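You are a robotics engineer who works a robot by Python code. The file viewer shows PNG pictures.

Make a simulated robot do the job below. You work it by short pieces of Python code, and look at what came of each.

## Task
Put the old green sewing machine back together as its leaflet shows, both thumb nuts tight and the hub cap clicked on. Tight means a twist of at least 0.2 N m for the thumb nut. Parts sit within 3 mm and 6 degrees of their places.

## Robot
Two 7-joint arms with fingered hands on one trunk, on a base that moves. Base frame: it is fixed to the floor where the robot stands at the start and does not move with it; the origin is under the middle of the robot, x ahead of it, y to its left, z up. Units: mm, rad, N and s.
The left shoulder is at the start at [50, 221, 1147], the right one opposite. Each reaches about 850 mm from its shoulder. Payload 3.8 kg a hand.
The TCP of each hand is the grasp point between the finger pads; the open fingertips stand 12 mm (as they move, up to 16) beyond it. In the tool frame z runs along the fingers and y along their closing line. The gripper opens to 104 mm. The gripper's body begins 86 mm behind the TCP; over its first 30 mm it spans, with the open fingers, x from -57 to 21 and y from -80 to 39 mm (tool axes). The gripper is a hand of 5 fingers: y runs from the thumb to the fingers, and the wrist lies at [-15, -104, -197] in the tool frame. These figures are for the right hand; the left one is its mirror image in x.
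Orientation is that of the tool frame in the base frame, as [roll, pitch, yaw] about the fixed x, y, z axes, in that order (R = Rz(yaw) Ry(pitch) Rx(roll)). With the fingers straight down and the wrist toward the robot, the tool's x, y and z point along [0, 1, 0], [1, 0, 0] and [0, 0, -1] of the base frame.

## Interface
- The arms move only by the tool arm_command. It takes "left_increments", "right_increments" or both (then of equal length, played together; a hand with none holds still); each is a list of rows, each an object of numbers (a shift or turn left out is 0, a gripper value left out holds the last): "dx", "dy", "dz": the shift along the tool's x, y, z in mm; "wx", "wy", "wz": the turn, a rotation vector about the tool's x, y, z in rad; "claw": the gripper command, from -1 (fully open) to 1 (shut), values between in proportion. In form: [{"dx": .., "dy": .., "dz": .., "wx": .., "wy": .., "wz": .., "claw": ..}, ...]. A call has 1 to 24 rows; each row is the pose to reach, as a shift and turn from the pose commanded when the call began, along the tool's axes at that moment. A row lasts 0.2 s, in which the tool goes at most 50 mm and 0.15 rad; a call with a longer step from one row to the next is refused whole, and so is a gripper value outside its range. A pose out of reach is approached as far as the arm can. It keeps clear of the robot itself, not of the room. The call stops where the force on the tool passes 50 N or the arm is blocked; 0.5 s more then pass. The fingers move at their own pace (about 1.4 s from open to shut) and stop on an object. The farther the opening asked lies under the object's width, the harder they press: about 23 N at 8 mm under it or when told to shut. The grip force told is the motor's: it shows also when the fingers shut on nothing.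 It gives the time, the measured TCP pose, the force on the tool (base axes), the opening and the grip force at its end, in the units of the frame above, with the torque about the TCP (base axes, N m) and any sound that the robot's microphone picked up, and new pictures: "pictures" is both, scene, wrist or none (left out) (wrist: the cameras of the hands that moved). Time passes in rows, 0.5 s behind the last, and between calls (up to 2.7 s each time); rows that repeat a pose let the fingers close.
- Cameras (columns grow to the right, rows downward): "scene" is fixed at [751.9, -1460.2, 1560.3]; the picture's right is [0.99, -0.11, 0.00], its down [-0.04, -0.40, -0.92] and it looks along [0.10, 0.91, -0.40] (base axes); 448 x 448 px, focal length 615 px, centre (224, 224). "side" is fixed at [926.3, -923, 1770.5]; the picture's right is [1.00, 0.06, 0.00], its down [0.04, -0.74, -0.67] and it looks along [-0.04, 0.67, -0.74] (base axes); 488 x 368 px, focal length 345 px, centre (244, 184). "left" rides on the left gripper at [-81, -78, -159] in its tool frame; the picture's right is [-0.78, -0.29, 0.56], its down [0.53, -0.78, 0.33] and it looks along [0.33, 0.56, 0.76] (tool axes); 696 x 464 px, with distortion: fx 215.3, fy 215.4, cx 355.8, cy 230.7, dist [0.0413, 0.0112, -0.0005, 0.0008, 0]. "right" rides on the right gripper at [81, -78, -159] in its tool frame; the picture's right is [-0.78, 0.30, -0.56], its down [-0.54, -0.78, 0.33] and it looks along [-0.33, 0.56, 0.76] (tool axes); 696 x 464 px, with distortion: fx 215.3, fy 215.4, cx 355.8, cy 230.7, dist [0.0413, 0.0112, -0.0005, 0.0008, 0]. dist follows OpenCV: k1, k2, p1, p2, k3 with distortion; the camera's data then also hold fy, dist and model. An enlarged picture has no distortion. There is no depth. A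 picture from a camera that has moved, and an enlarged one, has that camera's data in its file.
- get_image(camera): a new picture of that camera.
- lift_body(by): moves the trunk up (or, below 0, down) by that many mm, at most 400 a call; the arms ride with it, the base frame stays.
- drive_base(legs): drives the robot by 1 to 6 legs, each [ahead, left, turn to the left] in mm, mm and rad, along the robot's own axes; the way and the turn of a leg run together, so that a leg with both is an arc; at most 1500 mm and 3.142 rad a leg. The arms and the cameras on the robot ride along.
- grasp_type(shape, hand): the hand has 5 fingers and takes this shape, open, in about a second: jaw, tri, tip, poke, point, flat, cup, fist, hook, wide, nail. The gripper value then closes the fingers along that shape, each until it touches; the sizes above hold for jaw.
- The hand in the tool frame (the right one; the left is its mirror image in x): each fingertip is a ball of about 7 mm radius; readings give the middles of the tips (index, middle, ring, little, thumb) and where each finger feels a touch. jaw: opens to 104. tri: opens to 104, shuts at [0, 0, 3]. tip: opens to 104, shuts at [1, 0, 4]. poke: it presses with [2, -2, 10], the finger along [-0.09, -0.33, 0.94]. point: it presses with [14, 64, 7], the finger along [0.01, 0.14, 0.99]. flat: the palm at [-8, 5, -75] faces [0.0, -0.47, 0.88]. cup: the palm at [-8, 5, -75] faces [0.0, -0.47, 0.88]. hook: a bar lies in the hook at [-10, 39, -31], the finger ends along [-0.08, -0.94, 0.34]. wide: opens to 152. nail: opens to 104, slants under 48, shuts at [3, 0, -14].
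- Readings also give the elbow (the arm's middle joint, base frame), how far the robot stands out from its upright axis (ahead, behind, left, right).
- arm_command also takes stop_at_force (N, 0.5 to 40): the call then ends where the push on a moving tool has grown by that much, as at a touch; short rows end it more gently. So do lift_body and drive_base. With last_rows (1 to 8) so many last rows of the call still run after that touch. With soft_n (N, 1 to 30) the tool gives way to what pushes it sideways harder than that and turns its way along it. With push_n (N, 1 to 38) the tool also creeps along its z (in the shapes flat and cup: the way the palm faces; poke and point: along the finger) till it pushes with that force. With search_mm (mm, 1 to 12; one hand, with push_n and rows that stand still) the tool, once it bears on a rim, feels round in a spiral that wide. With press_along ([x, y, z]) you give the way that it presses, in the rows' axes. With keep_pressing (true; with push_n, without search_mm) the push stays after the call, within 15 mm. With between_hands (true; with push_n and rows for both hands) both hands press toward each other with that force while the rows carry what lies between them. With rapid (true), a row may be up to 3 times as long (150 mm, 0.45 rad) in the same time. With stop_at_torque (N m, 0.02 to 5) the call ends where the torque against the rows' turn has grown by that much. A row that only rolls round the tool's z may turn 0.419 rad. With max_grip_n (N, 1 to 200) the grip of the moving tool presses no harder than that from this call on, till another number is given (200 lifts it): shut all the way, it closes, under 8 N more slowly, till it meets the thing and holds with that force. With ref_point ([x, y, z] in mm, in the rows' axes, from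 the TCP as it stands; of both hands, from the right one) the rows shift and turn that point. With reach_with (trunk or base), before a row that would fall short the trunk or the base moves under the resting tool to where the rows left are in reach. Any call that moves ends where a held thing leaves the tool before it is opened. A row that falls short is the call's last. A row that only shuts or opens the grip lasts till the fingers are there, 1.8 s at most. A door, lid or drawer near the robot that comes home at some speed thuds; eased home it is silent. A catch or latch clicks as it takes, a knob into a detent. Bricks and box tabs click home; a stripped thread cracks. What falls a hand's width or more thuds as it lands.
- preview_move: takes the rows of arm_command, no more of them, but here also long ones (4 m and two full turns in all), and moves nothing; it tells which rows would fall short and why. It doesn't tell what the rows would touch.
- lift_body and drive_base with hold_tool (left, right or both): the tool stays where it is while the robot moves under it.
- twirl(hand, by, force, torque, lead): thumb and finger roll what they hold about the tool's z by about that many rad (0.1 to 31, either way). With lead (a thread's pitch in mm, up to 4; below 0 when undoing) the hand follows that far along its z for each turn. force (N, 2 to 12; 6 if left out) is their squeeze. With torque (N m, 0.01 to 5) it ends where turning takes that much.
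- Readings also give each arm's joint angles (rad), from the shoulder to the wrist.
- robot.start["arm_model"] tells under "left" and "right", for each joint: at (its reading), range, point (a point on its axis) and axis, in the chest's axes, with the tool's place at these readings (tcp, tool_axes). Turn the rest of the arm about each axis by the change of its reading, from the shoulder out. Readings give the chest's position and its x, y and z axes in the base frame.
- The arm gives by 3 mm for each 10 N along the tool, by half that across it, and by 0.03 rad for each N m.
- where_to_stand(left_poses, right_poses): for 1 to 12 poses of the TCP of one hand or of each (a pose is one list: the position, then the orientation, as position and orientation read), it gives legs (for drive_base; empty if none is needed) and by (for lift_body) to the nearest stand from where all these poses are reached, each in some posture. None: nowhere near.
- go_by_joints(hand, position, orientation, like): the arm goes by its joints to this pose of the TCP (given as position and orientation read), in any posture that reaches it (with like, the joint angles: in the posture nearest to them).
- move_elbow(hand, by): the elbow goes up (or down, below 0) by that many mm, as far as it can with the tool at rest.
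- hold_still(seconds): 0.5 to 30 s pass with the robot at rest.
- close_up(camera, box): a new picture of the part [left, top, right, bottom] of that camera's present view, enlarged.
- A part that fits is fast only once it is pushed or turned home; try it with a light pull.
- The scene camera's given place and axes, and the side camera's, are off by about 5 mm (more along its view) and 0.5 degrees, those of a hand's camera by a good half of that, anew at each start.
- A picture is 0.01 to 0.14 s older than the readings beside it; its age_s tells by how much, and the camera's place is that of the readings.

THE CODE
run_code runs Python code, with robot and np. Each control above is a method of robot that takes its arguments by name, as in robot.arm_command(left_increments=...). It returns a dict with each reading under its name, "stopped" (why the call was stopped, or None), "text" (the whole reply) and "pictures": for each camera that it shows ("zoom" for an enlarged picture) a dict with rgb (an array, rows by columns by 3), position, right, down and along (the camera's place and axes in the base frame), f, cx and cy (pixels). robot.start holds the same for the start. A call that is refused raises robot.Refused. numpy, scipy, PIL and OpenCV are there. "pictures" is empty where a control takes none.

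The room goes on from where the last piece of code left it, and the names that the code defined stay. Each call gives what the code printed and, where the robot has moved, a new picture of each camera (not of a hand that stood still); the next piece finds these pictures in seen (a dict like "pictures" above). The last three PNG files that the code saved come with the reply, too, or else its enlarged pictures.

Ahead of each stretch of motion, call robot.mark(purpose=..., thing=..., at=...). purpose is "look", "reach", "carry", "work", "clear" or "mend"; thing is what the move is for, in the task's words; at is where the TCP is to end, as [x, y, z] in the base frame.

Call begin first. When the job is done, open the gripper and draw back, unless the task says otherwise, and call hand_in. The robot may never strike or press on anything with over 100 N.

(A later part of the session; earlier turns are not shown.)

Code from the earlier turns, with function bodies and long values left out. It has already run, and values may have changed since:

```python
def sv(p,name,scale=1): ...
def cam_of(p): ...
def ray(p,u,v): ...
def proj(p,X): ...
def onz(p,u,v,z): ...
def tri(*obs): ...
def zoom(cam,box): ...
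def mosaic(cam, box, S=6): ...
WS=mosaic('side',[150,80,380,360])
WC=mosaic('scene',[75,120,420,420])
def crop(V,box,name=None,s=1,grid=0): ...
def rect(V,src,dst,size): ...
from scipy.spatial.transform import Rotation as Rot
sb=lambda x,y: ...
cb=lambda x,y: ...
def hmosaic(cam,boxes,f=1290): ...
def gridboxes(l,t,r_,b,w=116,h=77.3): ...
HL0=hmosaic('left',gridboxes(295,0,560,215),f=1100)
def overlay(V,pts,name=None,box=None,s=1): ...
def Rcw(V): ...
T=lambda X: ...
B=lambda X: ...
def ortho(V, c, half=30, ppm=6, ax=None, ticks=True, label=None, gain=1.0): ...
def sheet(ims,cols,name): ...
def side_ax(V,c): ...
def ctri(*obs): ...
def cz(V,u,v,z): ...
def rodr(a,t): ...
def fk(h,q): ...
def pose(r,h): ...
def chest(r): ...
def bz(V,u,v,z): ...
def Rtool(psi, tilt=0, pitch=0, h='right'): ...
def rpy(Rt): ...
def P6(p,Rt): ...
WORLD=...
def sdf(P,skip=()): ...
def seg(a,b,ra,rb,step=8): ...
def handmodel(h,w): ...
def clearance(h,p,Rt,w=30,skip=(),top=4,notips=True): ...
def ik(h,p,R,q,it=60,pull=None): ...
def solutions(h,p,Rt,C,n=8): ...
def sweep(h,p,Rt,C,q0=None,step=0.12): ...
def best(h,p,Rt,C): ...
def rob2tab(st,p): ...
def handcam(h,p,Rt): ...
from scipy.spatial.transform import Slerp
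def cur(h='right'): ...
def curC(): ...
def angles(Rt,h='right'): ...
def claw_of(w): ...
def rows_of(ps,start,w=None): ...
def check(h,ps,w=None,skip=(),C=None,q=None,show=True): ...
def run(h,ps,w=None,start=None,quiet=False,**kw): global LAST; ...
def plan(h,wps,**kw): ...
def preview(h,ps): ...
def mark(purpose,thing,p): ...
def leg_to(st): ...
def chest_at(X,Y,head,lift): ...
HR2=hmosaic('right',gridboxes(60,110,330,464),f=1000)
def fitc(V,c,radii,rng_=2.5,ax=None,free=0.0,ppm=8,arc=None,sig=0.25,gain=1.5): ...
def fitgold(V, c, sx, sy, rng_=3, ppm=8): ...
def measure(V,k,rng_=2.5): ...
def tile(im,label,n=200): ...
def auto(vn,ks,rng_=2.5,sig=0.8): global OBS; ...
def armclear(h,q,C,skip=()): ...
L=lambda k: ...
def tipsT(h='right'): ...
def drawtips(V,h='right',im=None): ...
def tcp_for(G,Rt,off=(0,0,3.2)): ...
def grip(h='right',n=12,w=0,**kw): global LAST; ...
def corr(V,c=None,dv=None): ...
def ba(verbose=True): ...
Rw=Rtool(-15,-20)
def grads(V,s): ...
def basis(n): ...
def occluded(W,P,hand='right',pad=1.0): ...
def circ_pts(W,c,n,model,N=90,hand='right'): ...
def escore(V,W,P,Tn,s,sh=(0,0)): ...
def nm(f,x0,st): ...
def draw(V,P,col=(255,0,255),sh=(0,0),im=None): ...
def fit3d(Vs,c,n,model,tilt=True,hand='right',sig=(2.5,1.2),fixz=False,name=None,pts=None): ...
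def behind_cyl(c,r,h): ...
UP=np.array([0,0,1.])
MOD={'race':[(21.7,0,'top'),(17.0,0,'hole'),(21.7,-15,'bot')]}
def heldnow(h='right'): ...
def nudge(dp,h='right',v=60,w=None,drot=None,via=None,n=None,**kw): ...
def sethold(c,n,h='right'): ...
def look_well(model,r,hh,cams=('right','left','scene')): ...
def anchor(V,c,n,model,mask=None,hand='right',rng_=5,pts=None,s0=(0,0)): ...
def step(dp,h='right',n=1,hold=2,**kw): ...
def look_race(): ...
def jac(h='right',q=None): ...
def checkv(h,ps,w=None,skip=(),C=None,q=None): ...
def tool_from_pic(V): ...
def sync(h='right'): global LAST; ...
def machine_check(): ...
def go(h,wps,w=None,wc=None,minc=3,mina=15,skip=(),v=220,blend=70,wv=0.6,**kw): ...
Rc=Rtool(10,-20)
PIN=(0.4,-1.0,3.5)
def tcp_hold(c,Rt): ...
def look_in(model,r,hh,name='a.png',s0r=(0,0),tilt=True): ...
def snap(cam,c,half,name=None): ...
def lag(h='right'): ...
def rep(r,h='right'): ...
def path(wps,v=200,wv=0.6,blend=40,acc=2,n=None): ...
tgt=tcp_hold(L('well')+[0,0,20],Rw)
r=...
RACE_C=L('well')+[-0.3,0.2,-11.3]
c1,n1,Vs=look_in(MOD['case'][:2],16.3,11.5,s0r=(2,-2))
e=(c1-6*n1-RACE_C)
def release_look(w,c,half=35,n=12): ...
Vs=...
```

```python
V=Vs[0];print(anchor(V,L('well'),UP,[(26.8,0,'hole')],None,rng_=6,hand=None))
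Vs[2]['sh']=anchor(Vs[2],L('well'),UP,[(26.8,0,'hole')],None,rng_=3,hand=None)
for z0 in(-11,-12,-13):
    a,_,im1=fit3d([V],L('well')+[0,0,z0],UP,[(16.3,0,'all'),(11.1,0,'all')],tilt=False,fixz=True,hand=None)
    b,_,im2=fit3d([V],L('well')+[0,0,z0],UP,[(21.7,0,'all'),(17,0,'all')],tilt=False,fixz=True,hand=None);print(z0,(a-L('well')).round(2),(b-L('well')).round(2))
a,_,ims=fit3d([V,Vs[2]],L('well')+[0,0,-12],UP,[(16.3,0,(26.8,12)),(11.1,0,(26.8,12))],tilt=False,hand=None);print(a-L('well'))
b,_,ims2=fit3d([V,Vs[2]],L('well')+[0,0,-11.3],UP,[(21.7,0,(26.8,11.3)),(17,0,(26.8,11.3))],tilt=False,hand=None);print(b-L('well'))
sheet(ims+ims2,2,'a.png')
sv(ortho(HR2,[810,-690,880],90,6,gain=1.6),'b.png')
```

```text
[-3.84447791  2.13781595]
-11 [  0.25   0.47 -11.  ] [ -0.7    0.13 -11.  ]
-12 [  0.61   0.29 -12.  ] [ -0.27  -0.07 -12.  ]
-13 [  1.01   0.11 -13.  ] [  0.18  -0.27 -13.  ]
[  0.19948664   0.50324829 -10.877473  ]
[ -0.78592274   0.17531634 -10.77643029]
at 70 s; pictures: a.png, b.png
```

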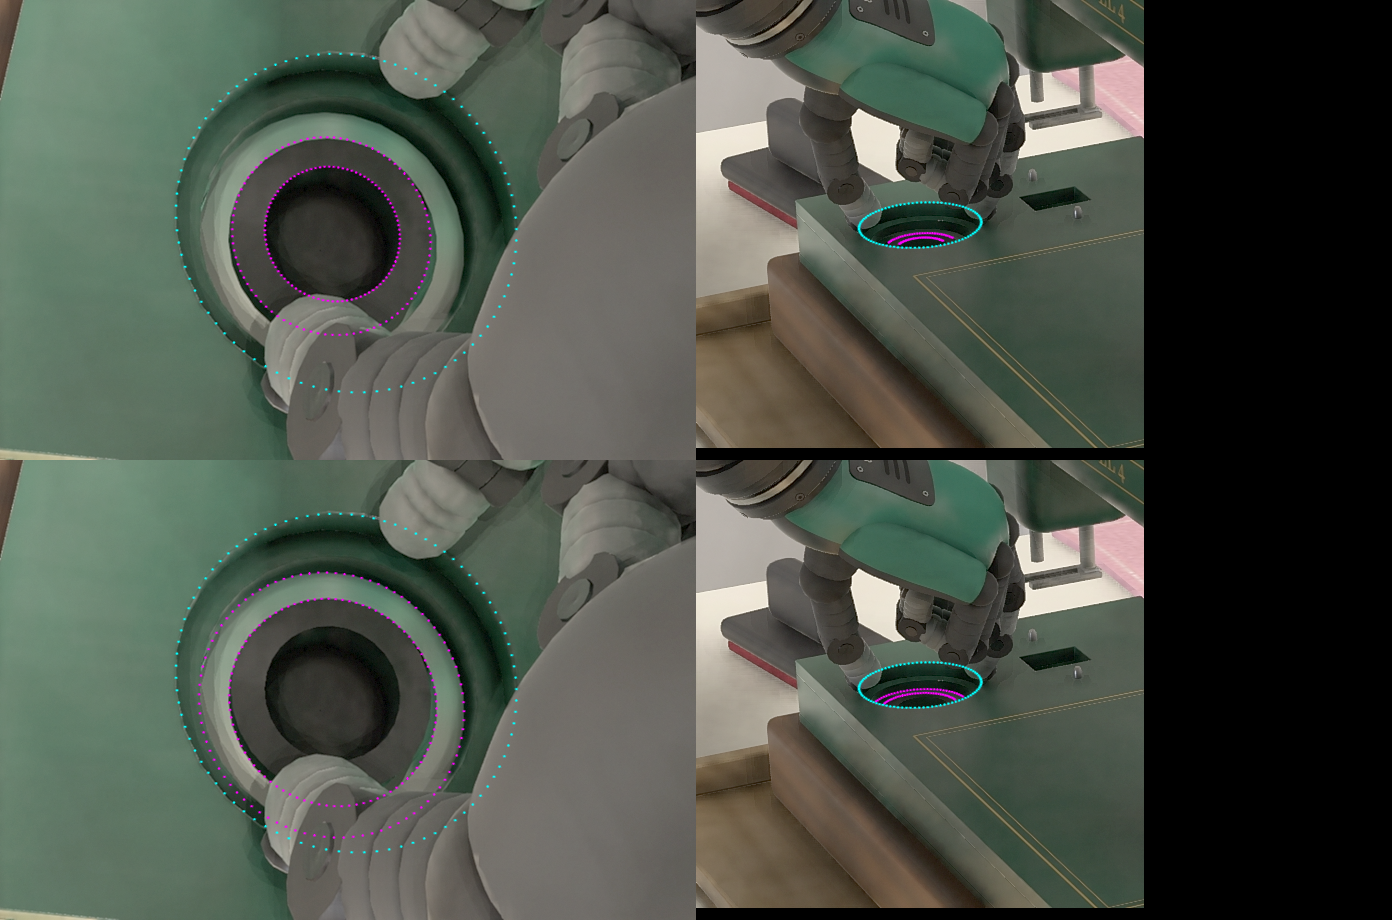

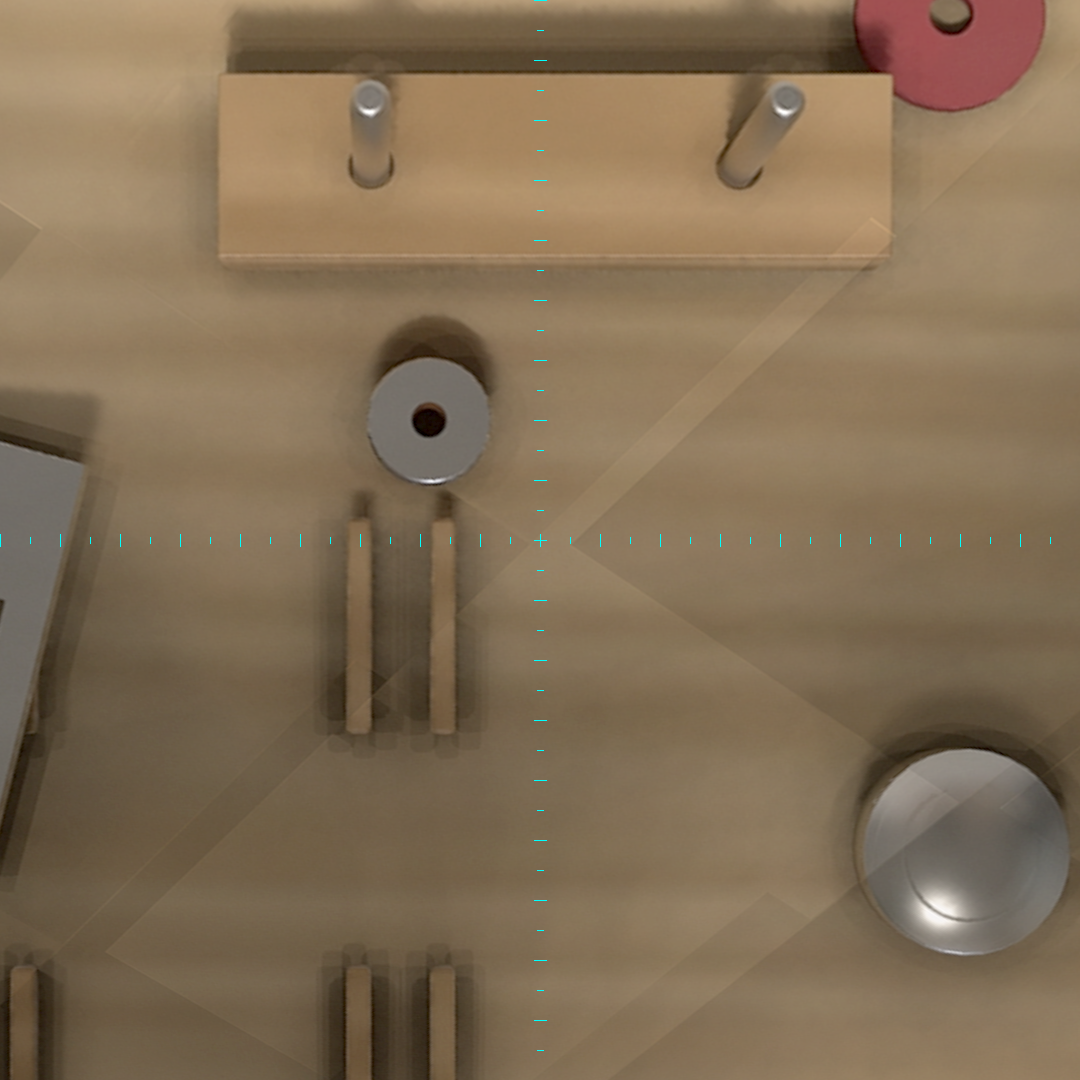

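```python
CASE_C=L('well')+[0.2,0.5,-10.9]
WORLD['holder']=([855,-749,860],[886,-636,890.5],0);WORLD['pinA']=([866.5,-666,880],[873,-659,949],0);WORLD['pinB']=([867,-726,880],[873.5,-719,949],0)
WORLD['rail1']=([778,-676,860],[814,-657.5,881],0);WORLD['rail2']=([703,-676,860],[739,-657.5,881],0);WORLD['rail3']=([703,-607,860],[739,-588,881],0)
WORLD['cap']=([741,-778,860],[775,-744,886],8);WORLD['plate']=([754,-616,860],[832,-558,888],0)
bo=L('bobbin')
for psi in(-90,-70,-55,-40,100,120):
    Rb=Rtool(psi,-20);print(psi,clearance('right',tcp_for(bo-[0,0,2],Rb,PIN),Rb,32,top=3))
Rb=Rtool(-55,-20)
W=[(cur()[0]+[-3,0,25],Rw),([605,-190,1060],Rw),([620,-210,1190],Rtool(0,-20)),([800,-400,1175],Rtool(-15,-20)),([815,-630,1020],Rtool(-45,-20)),(tcp_for(bo+[0,0,18],Rb,PIN),Rb)]
ps=plan('right',W,v=230,blend=80);q=checkv('right',ps,34);print(q.round(2))
```

```text
-90 [('tips/rail1', 10.0), ('index/board', 15.0), ('thumb/rail1', 15.7)]
-70 [('tips/rail1', 3.0), ('index/holder', 9.4), ('tips/holder', 9.4)]
-55 [('tips/rail1', -2.2), ('index/holder', 2.5), ('tips/holder', 2.5)]
-40 [('tips/rail1', -5.0), ('index/holder', -2.1), ('tips/holder', -2.1)]
100 [('ring/pinA', -9.0), ('little/pinA', 1.2), ('palm/pinA', 1.9)]
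120 [('ring/pinA', -4.3), ('tips/rail1', 1.0), ('thumb/holder', 3.9)]
[ 624. -193.  958.]  ('index/head', 6.4) (57, 'boss2') j 6 0.28 [ 675. -514. 1217.]
[ 623. -193.  972.]  ('index/head', 6.4) (63, 'boss2') j 6 0.26 [ 677. -514. 1222.]
[ 617. -192.  999.]  ('index/head', 10.3) (77, 'boss2') j 6 0.2 [ 680. -512. 1232.]
[ 610. -191. 1043.]  ('index/head', 18.1) (100, 'boss2') j 6 0.12 [ 684. -508. 1247.]
[ 609. -194. 1087.]  ('index/head', 19.6) (124, 'pillar') j 6 0.09 [ 690. -514. 1268.]
[ 613. -201. 1131.]  ('tips/head', 32.9) (153, 'pillar') j 6 0.11 [ 696. -533. 1291.]
[ 624. -213. 1165.]  ('tips/stud1', 49.1) (181, 'pillar') j 6 0.14 [ 699. -559. 1308.]
[ 643. -234. 1183.]  ('tips/stud2', 49.1) (207, 'pillar') j 4 0.12 [ 698. -594. 1316.]
[ 671. -264. 1186.]  ('tips/stud2', 40.1) (219, 'boss2') j 4 0.08 [ 689. -637. 1316.]
[ 702. -296. 1183.]  ('tips/stud2', 50.1) (223, 'boss2') j 4 0.07 [ 674. -679. 1315.]
[ 733. -329. 1181.]  ('tips/boss1', 62.1) (205, 'presslid') j 4 0.07 [ 654. -716. 1316.]
[ 762. -362. 1177.]  ('tips/boss1', 69.0) (185, 'presslid') j 4 0.09 [ 633. -746. 1317.]
[ 784. -396. 1167.]  ('tips/boss2', 71.5) (174, 'presslid') j 4 0.11 [ 610. -771. 1317.]
[ 798. -431. 1152.]  ('tips/pillar', 67.4) (171, 'presslid') j 4 0.11 [ 587. -791. 1318.]
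[ 804. -467. 1130.]  ('tips/pillar', 65.5) (175, 'presslid') j 4 0.09 [ 562. -809. 1321.]
[ 807. -504. 1105.]  ('tips/pillar', 79.1) (180, 'pillar') j 4 0.09 [ 538. -822. 1325.]
[ 809. -541. 1080.]  ('thumb/shaft', 98.4) (172, 'pillar') j 4 0.1 [ 518. -832. 1330.]
[ 812. -579. 1055.]  ('tips/pinA', 120.0) (169, 'shaft') j 4 0.14 [ 502. -837. 1335.]
[ 815. -612. 1027.]  ('tips/pinA', 80.4) (162, 'shaft') j 4 0.19 [ 496. -839. 1337.]
[ 818. -637.  993.]  ('tips/pinA', 44.0) (151, 'shaft') j 4 0.27 [ 503. -837. 1333.]
[ 823. -655.  953.]  ('tips/pinA', 21.2) (140, 'shaft') j 4 0.38 [ 519. -831. 1322.]
[ 826. -665.  927.]  ('tips/pinA', 23.4) (137, 'shaft') j 4 0.46 [ 531. -825. 1313.]
[ 828. -670.  914.]  ('tips/holder', 16.2) (136, 'shaft') j 7 0.45 [ 537. -822. 1308.]
[ 829. -672.  908.]  ('tips/holder', 11.3) (137, 'shaft') j 7 0.43 [ 540. -821. 1306.]
[ 829. -673.  906.]  ('tips/holder', 9.7) (137, 'shaft') j 7 0.42 [ 541. -820. 1305.]
[ 829. -673.  905.]  ('tips/holder', 9.1) (137, 'shaft') j 7 0.42 [ 541. -820. 1305.]
[ 1.03  1.57 -1.8   1.99  0.31 -1.03  2.58]
at 70 s; pictures: none, as the robot has not moved
```

```python
Rb=Rtool(-76,-20)
mark('reach','bobbin (leaflet step 4)',bo)
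W=[(cur()[0]+[-3,0,25],Rw),([605,-190,1060],Rw),([620,-210,1190],Rtool(0,-20)),([800,-400,1175],Rtool(-25,-20)),([815,-630,1020],Rtool(-65,-20)),(tcp_for(bo+[0,0,16],Rb,PIN),Rb)]
go('right',W,w=32,v=230,blend=80,minc=-1.5 if False else 3,skip=('bed',))
V=snap('right',bo,30);c,_,im=fitc(V,bo,[2.7,10.2],2.5);e=np.mean(tipsT(),0)-c;print(e,c-bo);cc=c
sheet([drawtips(V,im=draw(V,[])),im],2,'a.png')
```

```text
26 rows ik True ('index/head', 6.6) 0 (57, 'boss2') elbow [ 569. -801. 1286.]
t=76.3 stop=None right p=[ 830.67 -671.95  901.1 ] ang=(-75.72, -19.88, -0.37) F=[ 0.   0.5 -0.9] M=[-0.01 -0.02  0.  ] open=31.3 grip=0.0 elbow=[ 571. -800. 1288.] q=[1.1, 1.436, -1.82, 1.936, 0.503, -1.302, 2.794]
   tips [0.4, 22.7, 4.8] [-0.1, -24.5, 2.6] {"right joints allow a turn about the tool's z of": [0.524, -1.745]}
   lag [-1.6 -2.1  1.7]
[ 1.9352755   0.70988252 13.43935778] [0.24005919 0.10166797 0.        ]
at 76 s; pictures: scene, right, side, a.png
```

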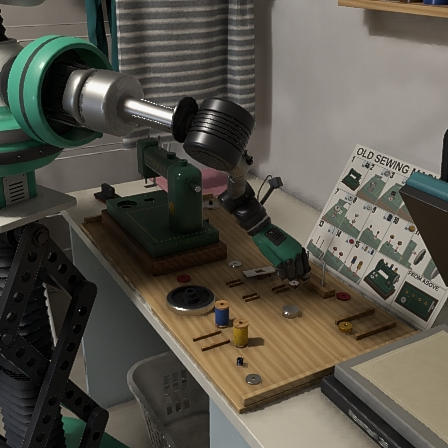

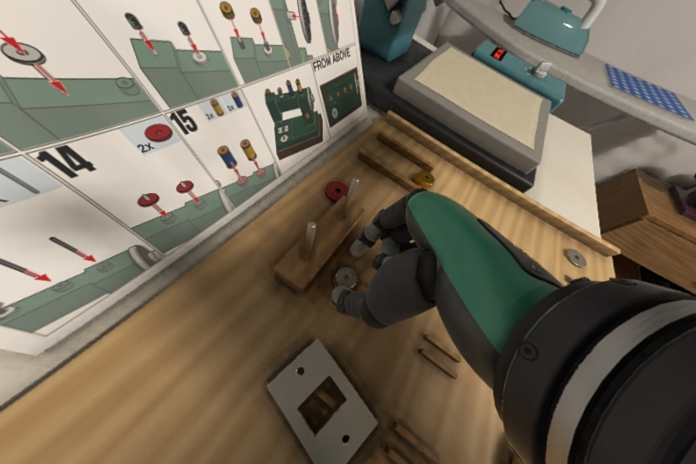

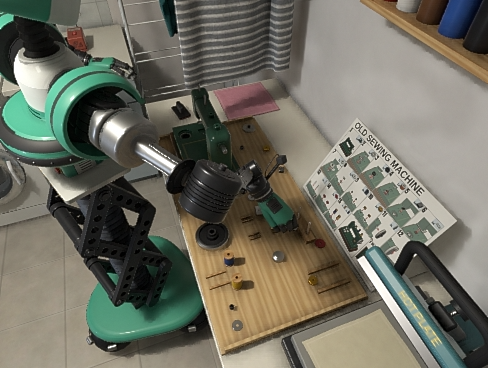

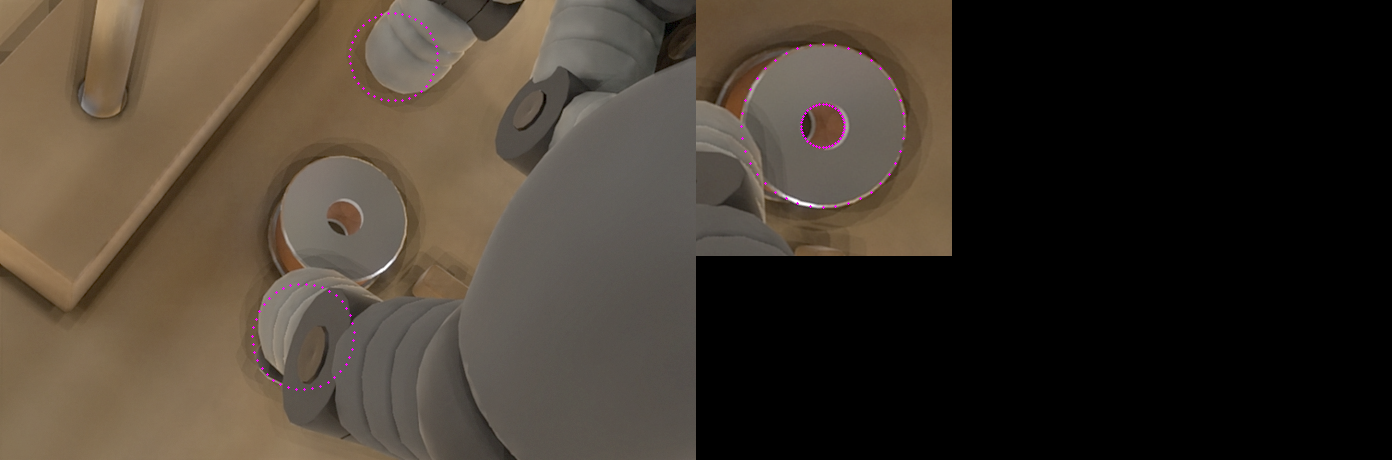

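```python
nudge([-1.6,-0.6,-16.5],via=[-1.6,-0.6,-7],v=22,stop_at_force=3)
V=snap('right',bo,30);c,_,im=fitc(V,bo,[2.7,10.2],2.5);e=np.mean(tipsT(),0)-c;print(e,c-bo);cc=c
MOD['bobbin']=[(10.2,0,'top'),(2.75,0,'hole'),(10.2,-11,'bot')]
if np.linalg.norm(e[:2])<1.6 and -4.5<e[2]<-1.5:
    grip(n=8)
    V=snap('right',cc,30);c1,n1,ims=fit3d([V],cc,UP,MOD['bobbin'][:2],tilt=False,fixz=True);print(c1-cc,np.mean(tipsT(),0)-c1)
    sheet(ims+[drawtips(snap('scene',cc,30))],2,'a.png');sethold(c1,UP)
```

```text
t=77.9 stop=None right p=[ 828.13 -673.32  886.44] ang=(-75.83, -19.84, -0.35) F=[ 0.7 -0.3  0.4] M=[-0.01  0.03 -0.01] open=31.3 grip=0.2 elbow=[ 576. -798. 1279.] q=[1.072, 1.405, -1.829, 1.895, 0.485, -1.278, 2.826]
   tips [0.4, 22.7, 4.8] [-0.1, -24.5, 2.6] {"right joints allow a turn about the tool's z of": [0.524, -1.92]}
   lag [-0.4 -1.3 -0.5]
[ 0.99644997  0.58873463 -1.22412553] [-1.36308757 -1.15018705  0.        ]
at 78 s; pictures: scene, right, side, 526_zoom.png
```

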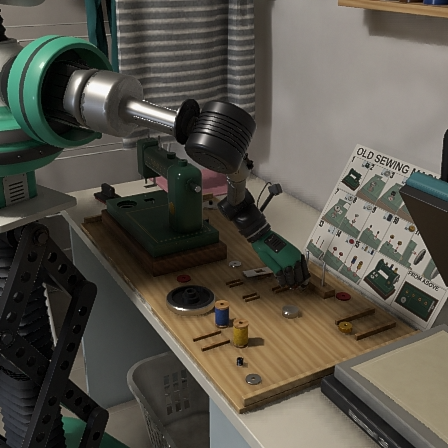

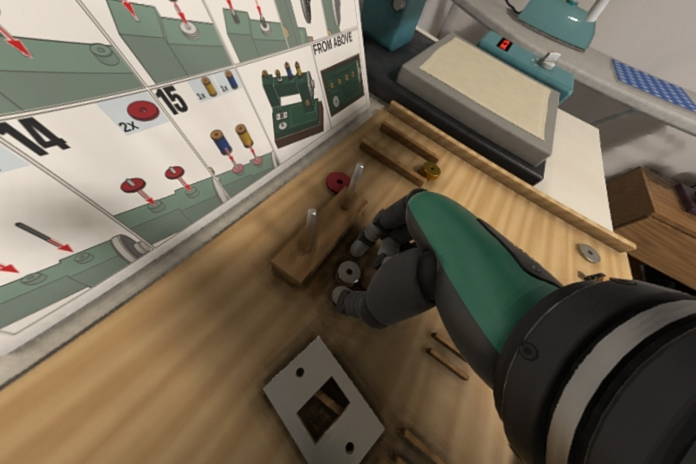

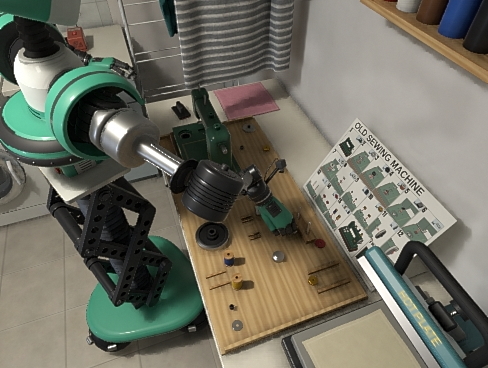

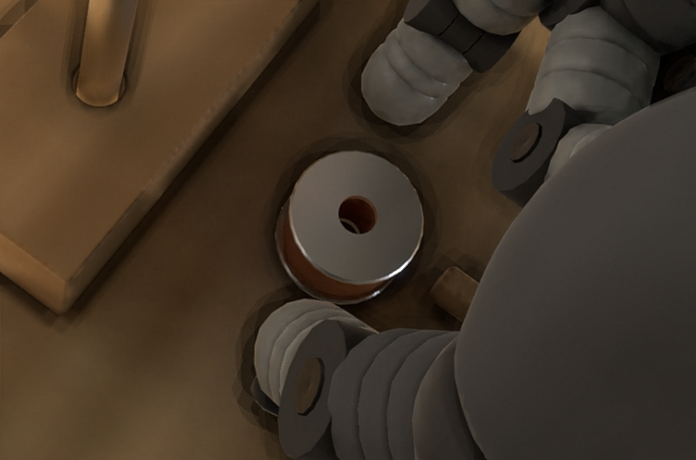

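```python
step([-0.4,-0.2,-1.2],n=2,hold=0)
grip(n=8)
V=snap('right',cc,30);c1,n1,ims=fit3d([V],cc,UP,MOD['bobbin'][:2],tilt=False,fixz=True);print(c1-cc,np.mean(tipsT(),0)-c1)
sheet(ims+[drawtips(snap('scene',cc,30))],2,'a.png');sethold(c1,UP)
```

```text
t=78.6 stop=None right p=[ 830.15 -673.94  885.1 ] ang=(-75.83, -19.79, -0.32) F=[ 0.2 -1.   0.5] M=[ 0.04  0.02 -0.01] open=31.7 grip=0.0 elbow=[ 577. -795. 1281.] q=[1.07, 1.401, -1.829, 1.888, 0.485, -1.274, 2.826]
   tips [0.4, 22.7, 4.8] [-0.1, -24.5, 2.6] {'right_touch': [None, None, None, None, [-5.7, -25.9, 12.3]], "right joints allow a turn about the tool's z of": [0.524, -1.92]}
   lag [-2.9 -1.2 -0.2]
t=80.1 stop=None right p=[ 829.32 -673.84  883.73] ang=(-75.86, -19.83, -0.36) F=[ 0.5 -0.8  0.4] M=[-0.01  0.01  0.01] open=15.0 grip=4.2 elbow=[ 577. -795. 1281.] q=[1.07, 1.403, -1.831, 1.89, 0.483, -1.272, 2.826]
   tips [0.7, 14.1, 4.2] [0.1, -16.0, 2.8] {'right_mean force': [-0.13, 0.37, 0.89], 'right_touch': [[0.8, 9.7, 4.1], None, None, None, [-0.6, -10.4, 3.9]], "right joints allow a turn about the tool's z of": [0.524, -1.92]}
   lag [-2.4 -1.1  1.2]
[ 1.1620031  -2.13076946  0.        ] [ 1.17340735  2.28057264 -3.66427946]
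at 80 s; pictures: scene, right, side, a.png
```

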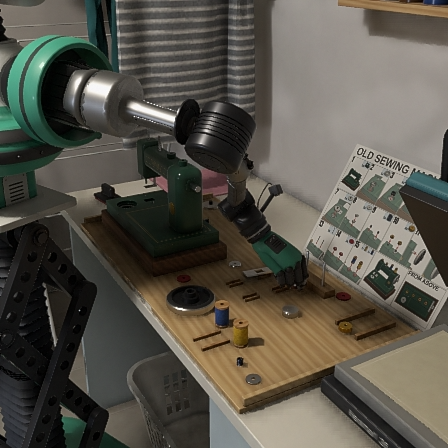

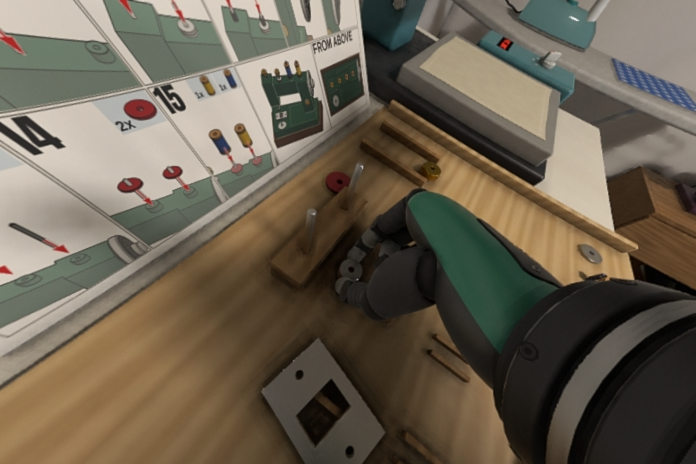

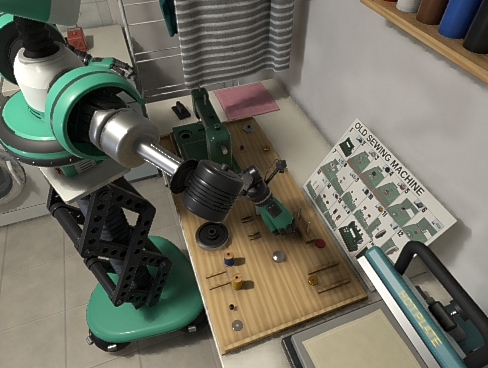

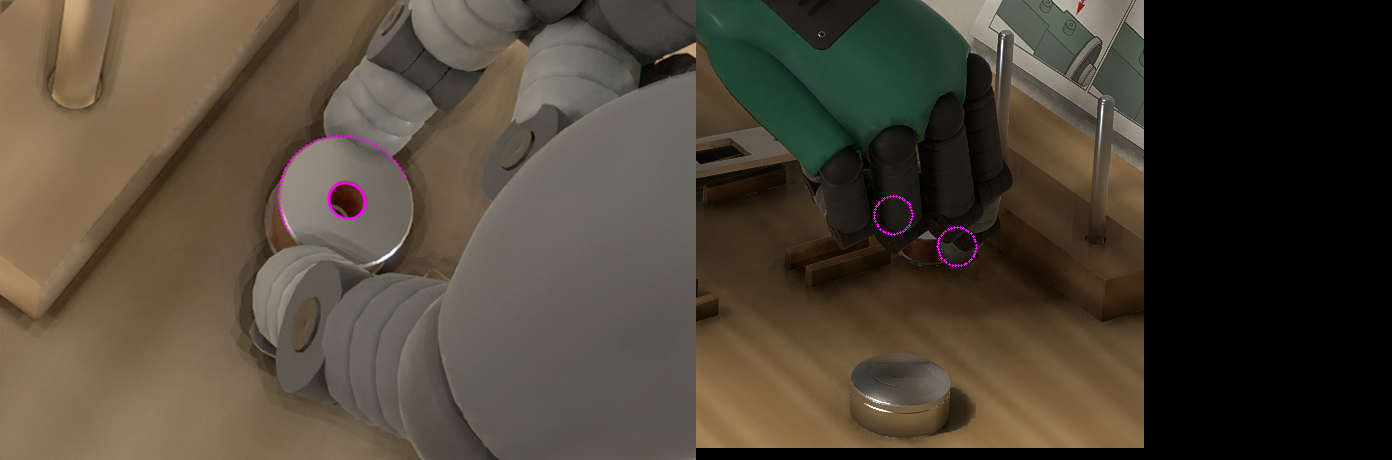

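```python
mark('carry','bobbin into the bobbin case',L('well')+[0,0,5])
tgt=tcp_hold(L('well')+[0,0,18],Rw)
r=go('right',[(cur()[0]+[-3,0,90],Rb),([815,-600,1050],Rtool(-60,-20)),([800,-400,1175],Rtool(-25,-20)),([620,-210,1195],Rtool(0,-20)),([605,-192,1040],Rw),(tgt,Rw)],v=230,blend=80)
if not r['stopped']: c1,n1,Vs=look_in(MOD['bobbin'],10.2,11)
```

```text
27 rows ik True ('tips/rail1', 6.6) 0 (64, 'boss2') elbow [ 677. -508. 1229.]
t=86.4 stop=None right p=[ 621.87 -190.13  958.87] ang=(-15.08, -19.94, 0.43) F=[-0.4 -0.2  0.1] M=[-0.04  0.02  0.05] open=16.7 grip=3.8 elbow=[ 679. -506. 1230.] q=[1.279, 0.288, -1.922, 2.033, 0.482, -1.717, 2.663]
   tips [0.4, 15.1, 3.9] [0.1, -15.6, 2.8] {'right_touch': [[-0.4, 10.7, 4.4], None, None, None, [0.7, -10.7, 3.2]], "right joints allow a turn about the tool's z of": [0.698, -6.283]}
   lag [-0.5 -1.8  0.5]
right [1.4 1.4] left [ 0.4 -1.9] scene [0.6 0.2] 
pred [-1.94  1.25 16.66] fit [-1.7   1.98 17.07] [0.024 0.005 1.   ]
at 86 s; pictures: scene, right, side, a.png
```

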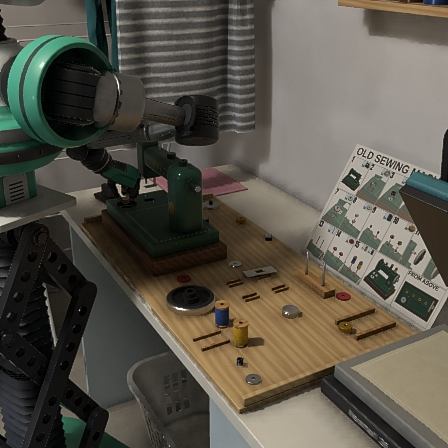

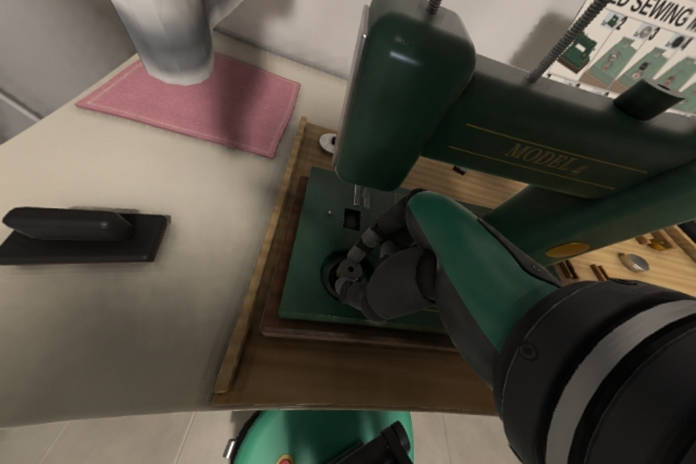

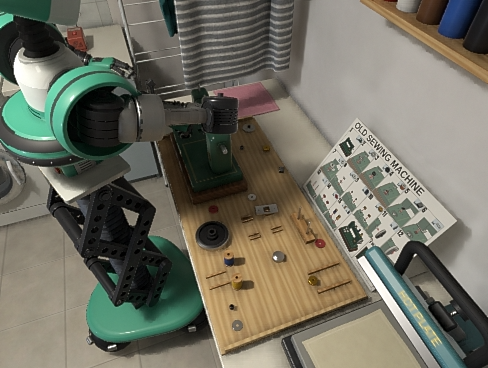

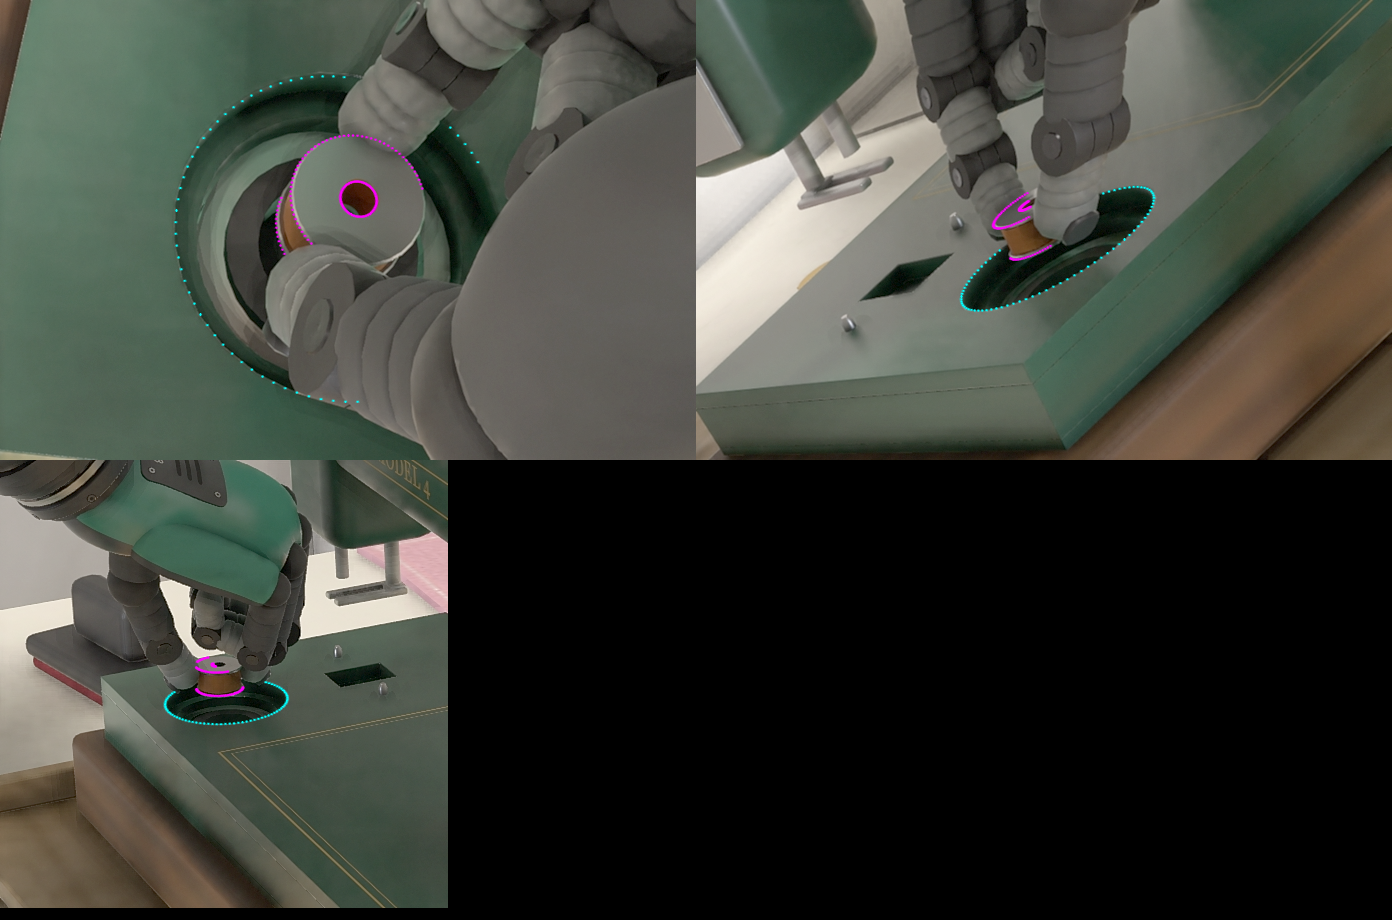

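```python
sethold(c1,n1);e=CASE_C-(c1-8*n1)
nudge([e[0],e[1],-12.8],via=[e[0],e[1],-5],v=20,stop_at_force=3)
c1,n1,Vs=look_in(MOD['bobbin'][:2],10.2,11,s0r=(0,0));print((c1-8*n1-CASE_C).round(2))
sv(ortho(Vs[2],L('well')+[0,0,10],45,10,ax=([1,0,0],[0,0,1]),gain=1.8),'b.png')
```

```text
t=87.7 stop=None right p=[ 623.62 -190.98  946.94] ang=(-14.98, -19.9, 0.4) F=[0.4 0.1 0. ] M=[-0.04  0.02 -0.02] open=16.7 grip=4.0 elbow=[ 676. -505. 1225.] q=[1.258, 0.288, -1.939, 2.007, 0.456, -1.695, 2.669]
   tips [0.4, 15.1, 3.9] [0.1, -15.6, 2.8] {'right_touch': [[-0.8, 10.3, 3.6], None, None, None, [1.1, -10.3, 2.6]], "right joints allow a turn about the tool's z of": [0.873, -6.283]}
   lag [ 0.2 -2.1 -0.6]
right [ 0.8 -0.5] left [ 0.7 -1.9] scene [0.4 0.2] 
pred [0.04 1.12 5.14] fit [0.18 0.76 3.95] [0.017 0.014 1.   ]
[-0.15  0.14  6.85]
at 88 s; pictures: scene, right, side, a.png, b.png
```

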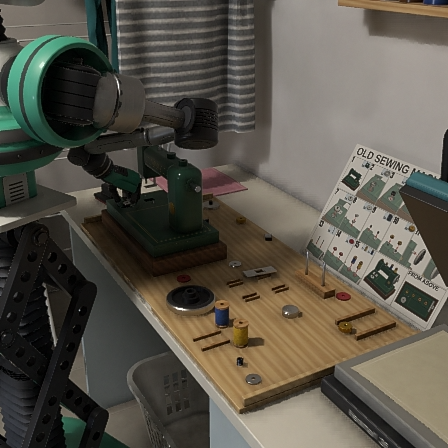

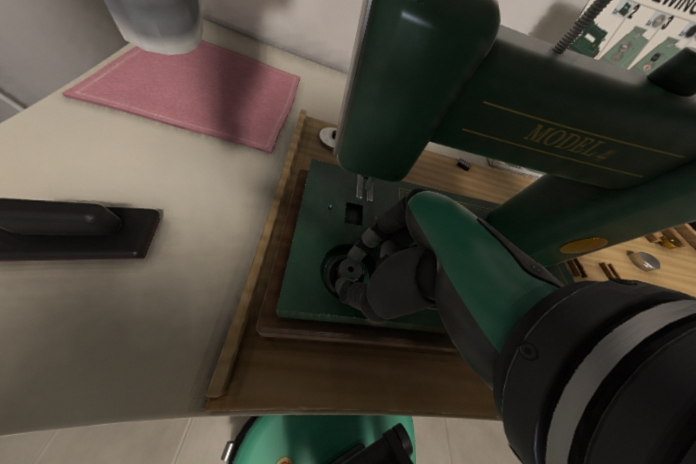

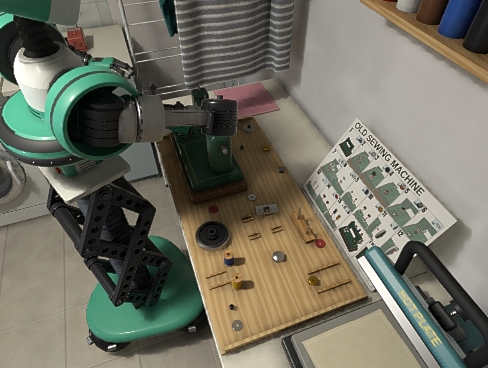

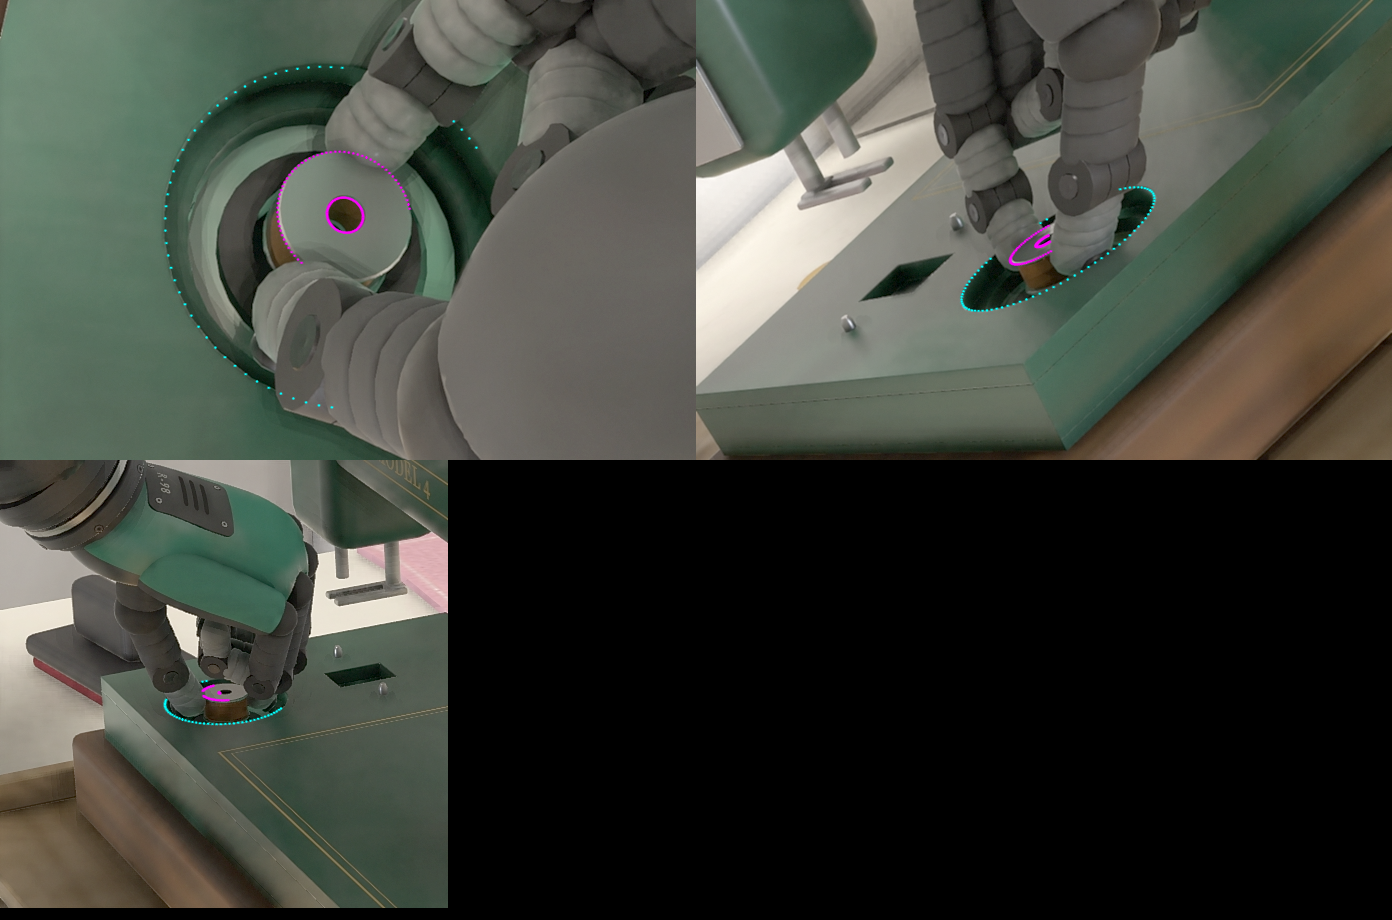

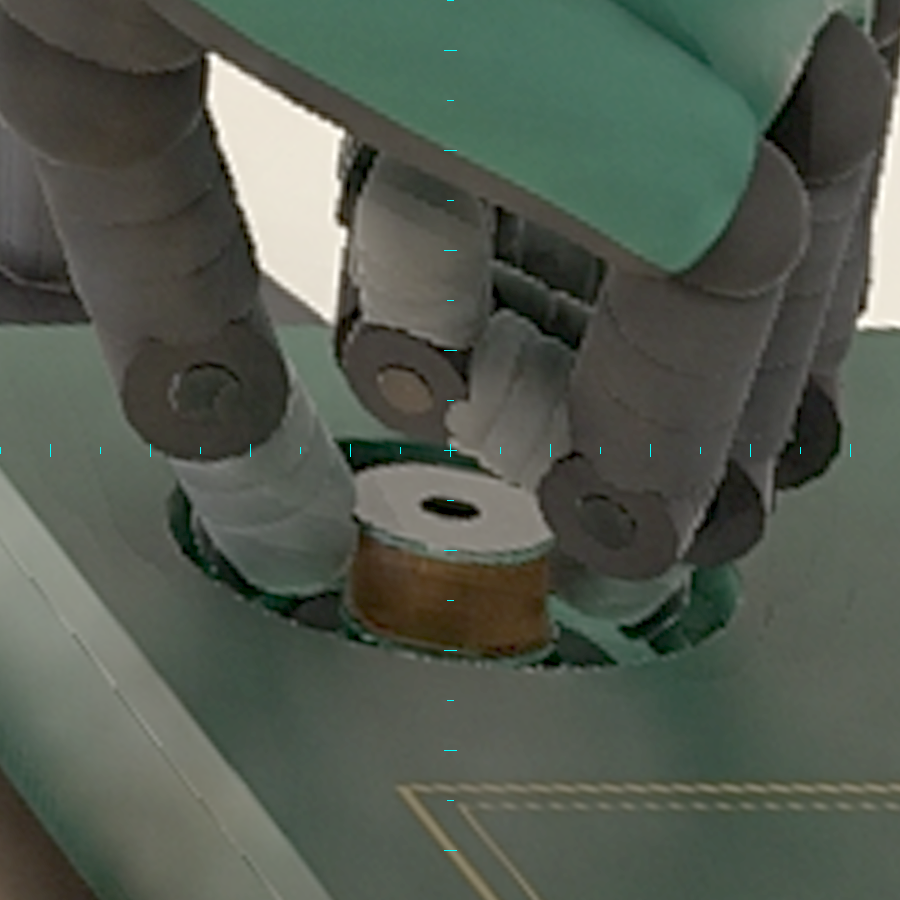

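```python
mark('clear','bobbin',cur()[0]);Vs=release_look(24,L('well'),n=8)
```

```text
t=89.0 stop=None right p=[ 623.58 -190.89  947.05] ang=(-14.98, -19.92, 0.41) F=[0.7 0.1 0.9] M=[-0.01  0.01  0.05] open=23.7 grip=0.0 elbow=[ 676. -505. 1225.] q=[1.258, 0.288, -1.939, 2.007, 0.456, -1.695, 2.669]
   tips [-0.3, 19.5, 4.8] [0.9, -18.9, 3.2] {'right_mean force': [0.0, 0.04, -0.04], "right joints allow a turn about the tool's z of": [0.873, -6.283]}
   lag [ 0.1 -2.4 -0.3]
at 89 s; pictures: scene, right, side, b.png
```

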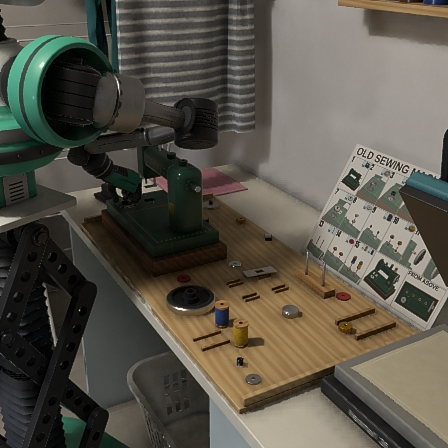

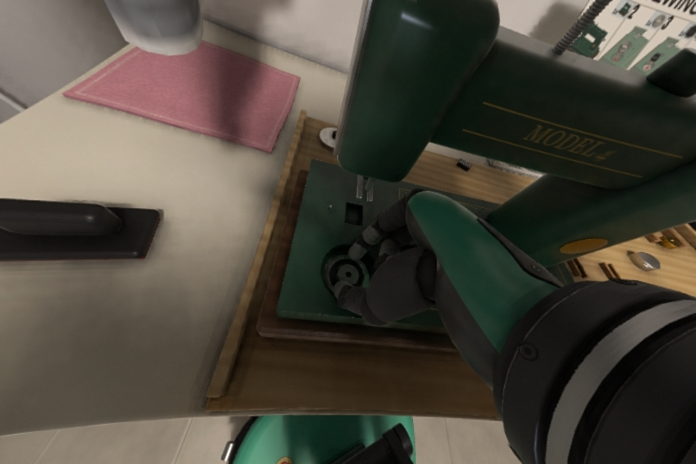

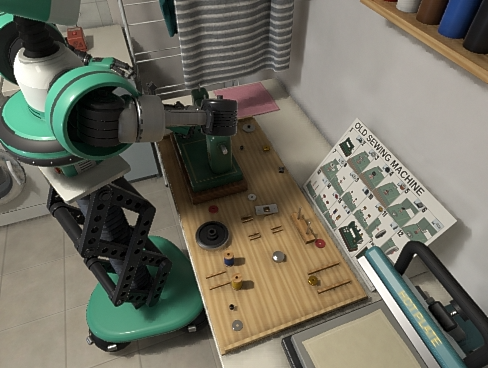

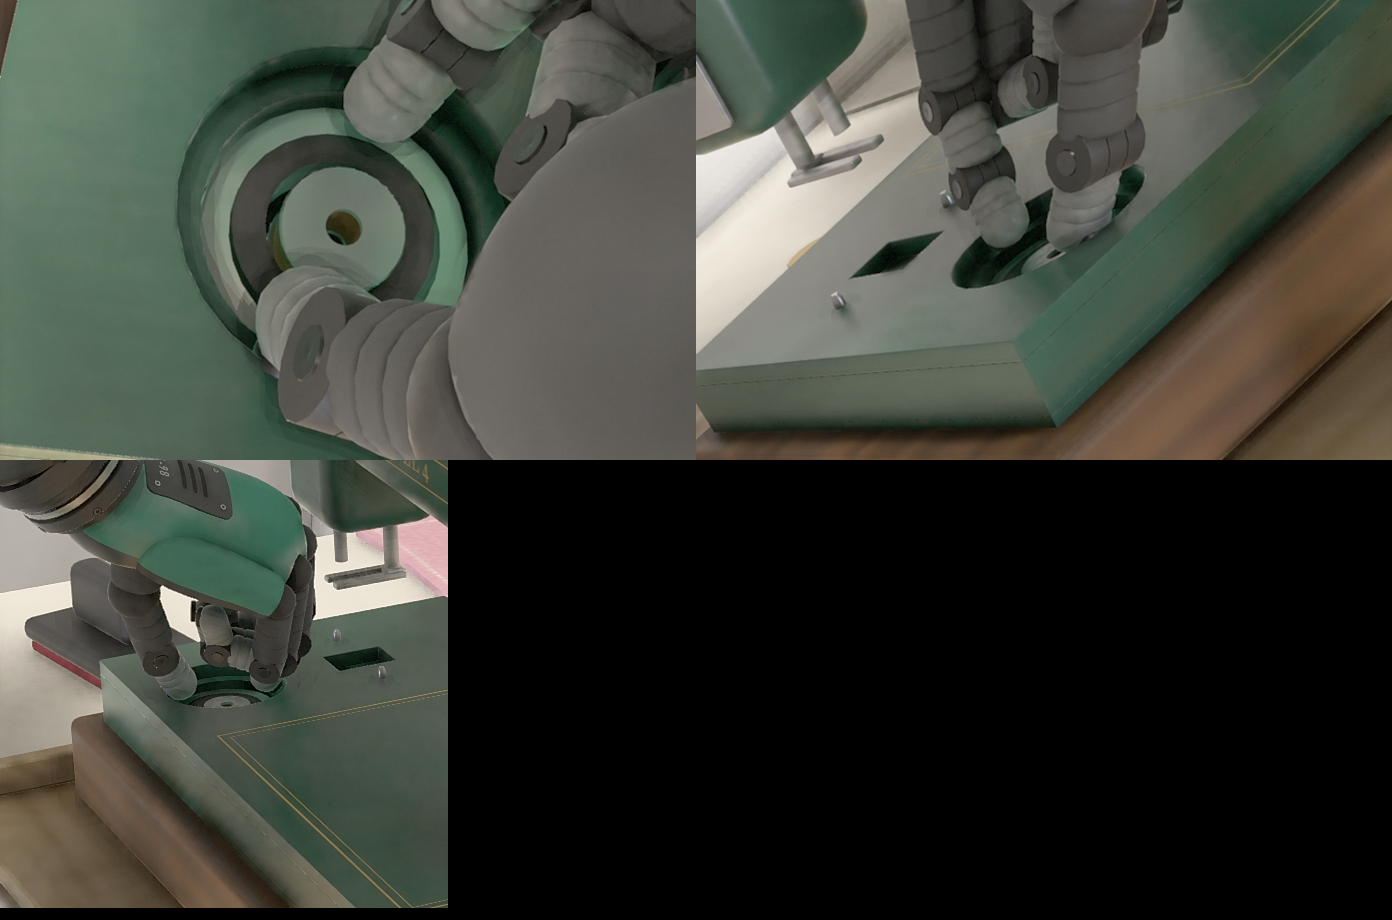

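```python
for V,s0 in zip(Vs,[(0,0),(0.5,-2),(0.5,0)]): print(anchor(V,L('well'),UP,[(26.8,0,'hole')],None,rng_=4,s0=s0))
a,n,ims=fit3d(Vs,L('well')+[0,0,-8.5],UP,[(10.2,0,(26.8,8.5)),(2.75,0,(26.8,8.5))],tilt=True,hand=None);print(a-L('well'),n)
pk=np.array([688.6,-192.6,L('well')[2]])
Vp=snap('right',pk,45);anchor(Vp,L('well'),UP,[(26.8,0,'hole')],None,rng_=4)
Vd=[snap(cm,L('dog'),25) for cm in('side','scene')]
sheet([ortho(HR2,L('dog'),22,10,gain=1.8),ortho(Vd[0],L('dog'),22,10,gain=1.8),ortho(Vd[1],L('dog'),22,10,gain=1.8),ortho(HL0,L('dog'),22,10,gain=1.8),ortho(Vp,pk,22,10,gain=1.8),ortho(HL0,pk,22,10,gain=1.8),ortho(WC,pk,22,10,gain=1.8),ortho(WS,pk,22,10,gain=1.8)],4,'a.png')
sheet(ims,2,'b.png');print(L('dog'),L('pinL'),L('pinR'),L('well'))
```

```text
[0.68565698 0.05040554]
[ 1.62803641 -1.31568823]
[1.23037105 0.57702155]
[ 0.22746301 -0.27702294 -9.30237019] [ 0.0065388  -0.00282149  0.99997464]
[ 918.24794747 -432.10908009  881.35101729] [ 689.34545741 -165.76062763  946.2611555 ] [ 689.11553925 -218.048065    946.25820215] [ 624.69039171 -191.74911664  942.73545528]
at 89 s; pictures: a.png, b.png
```

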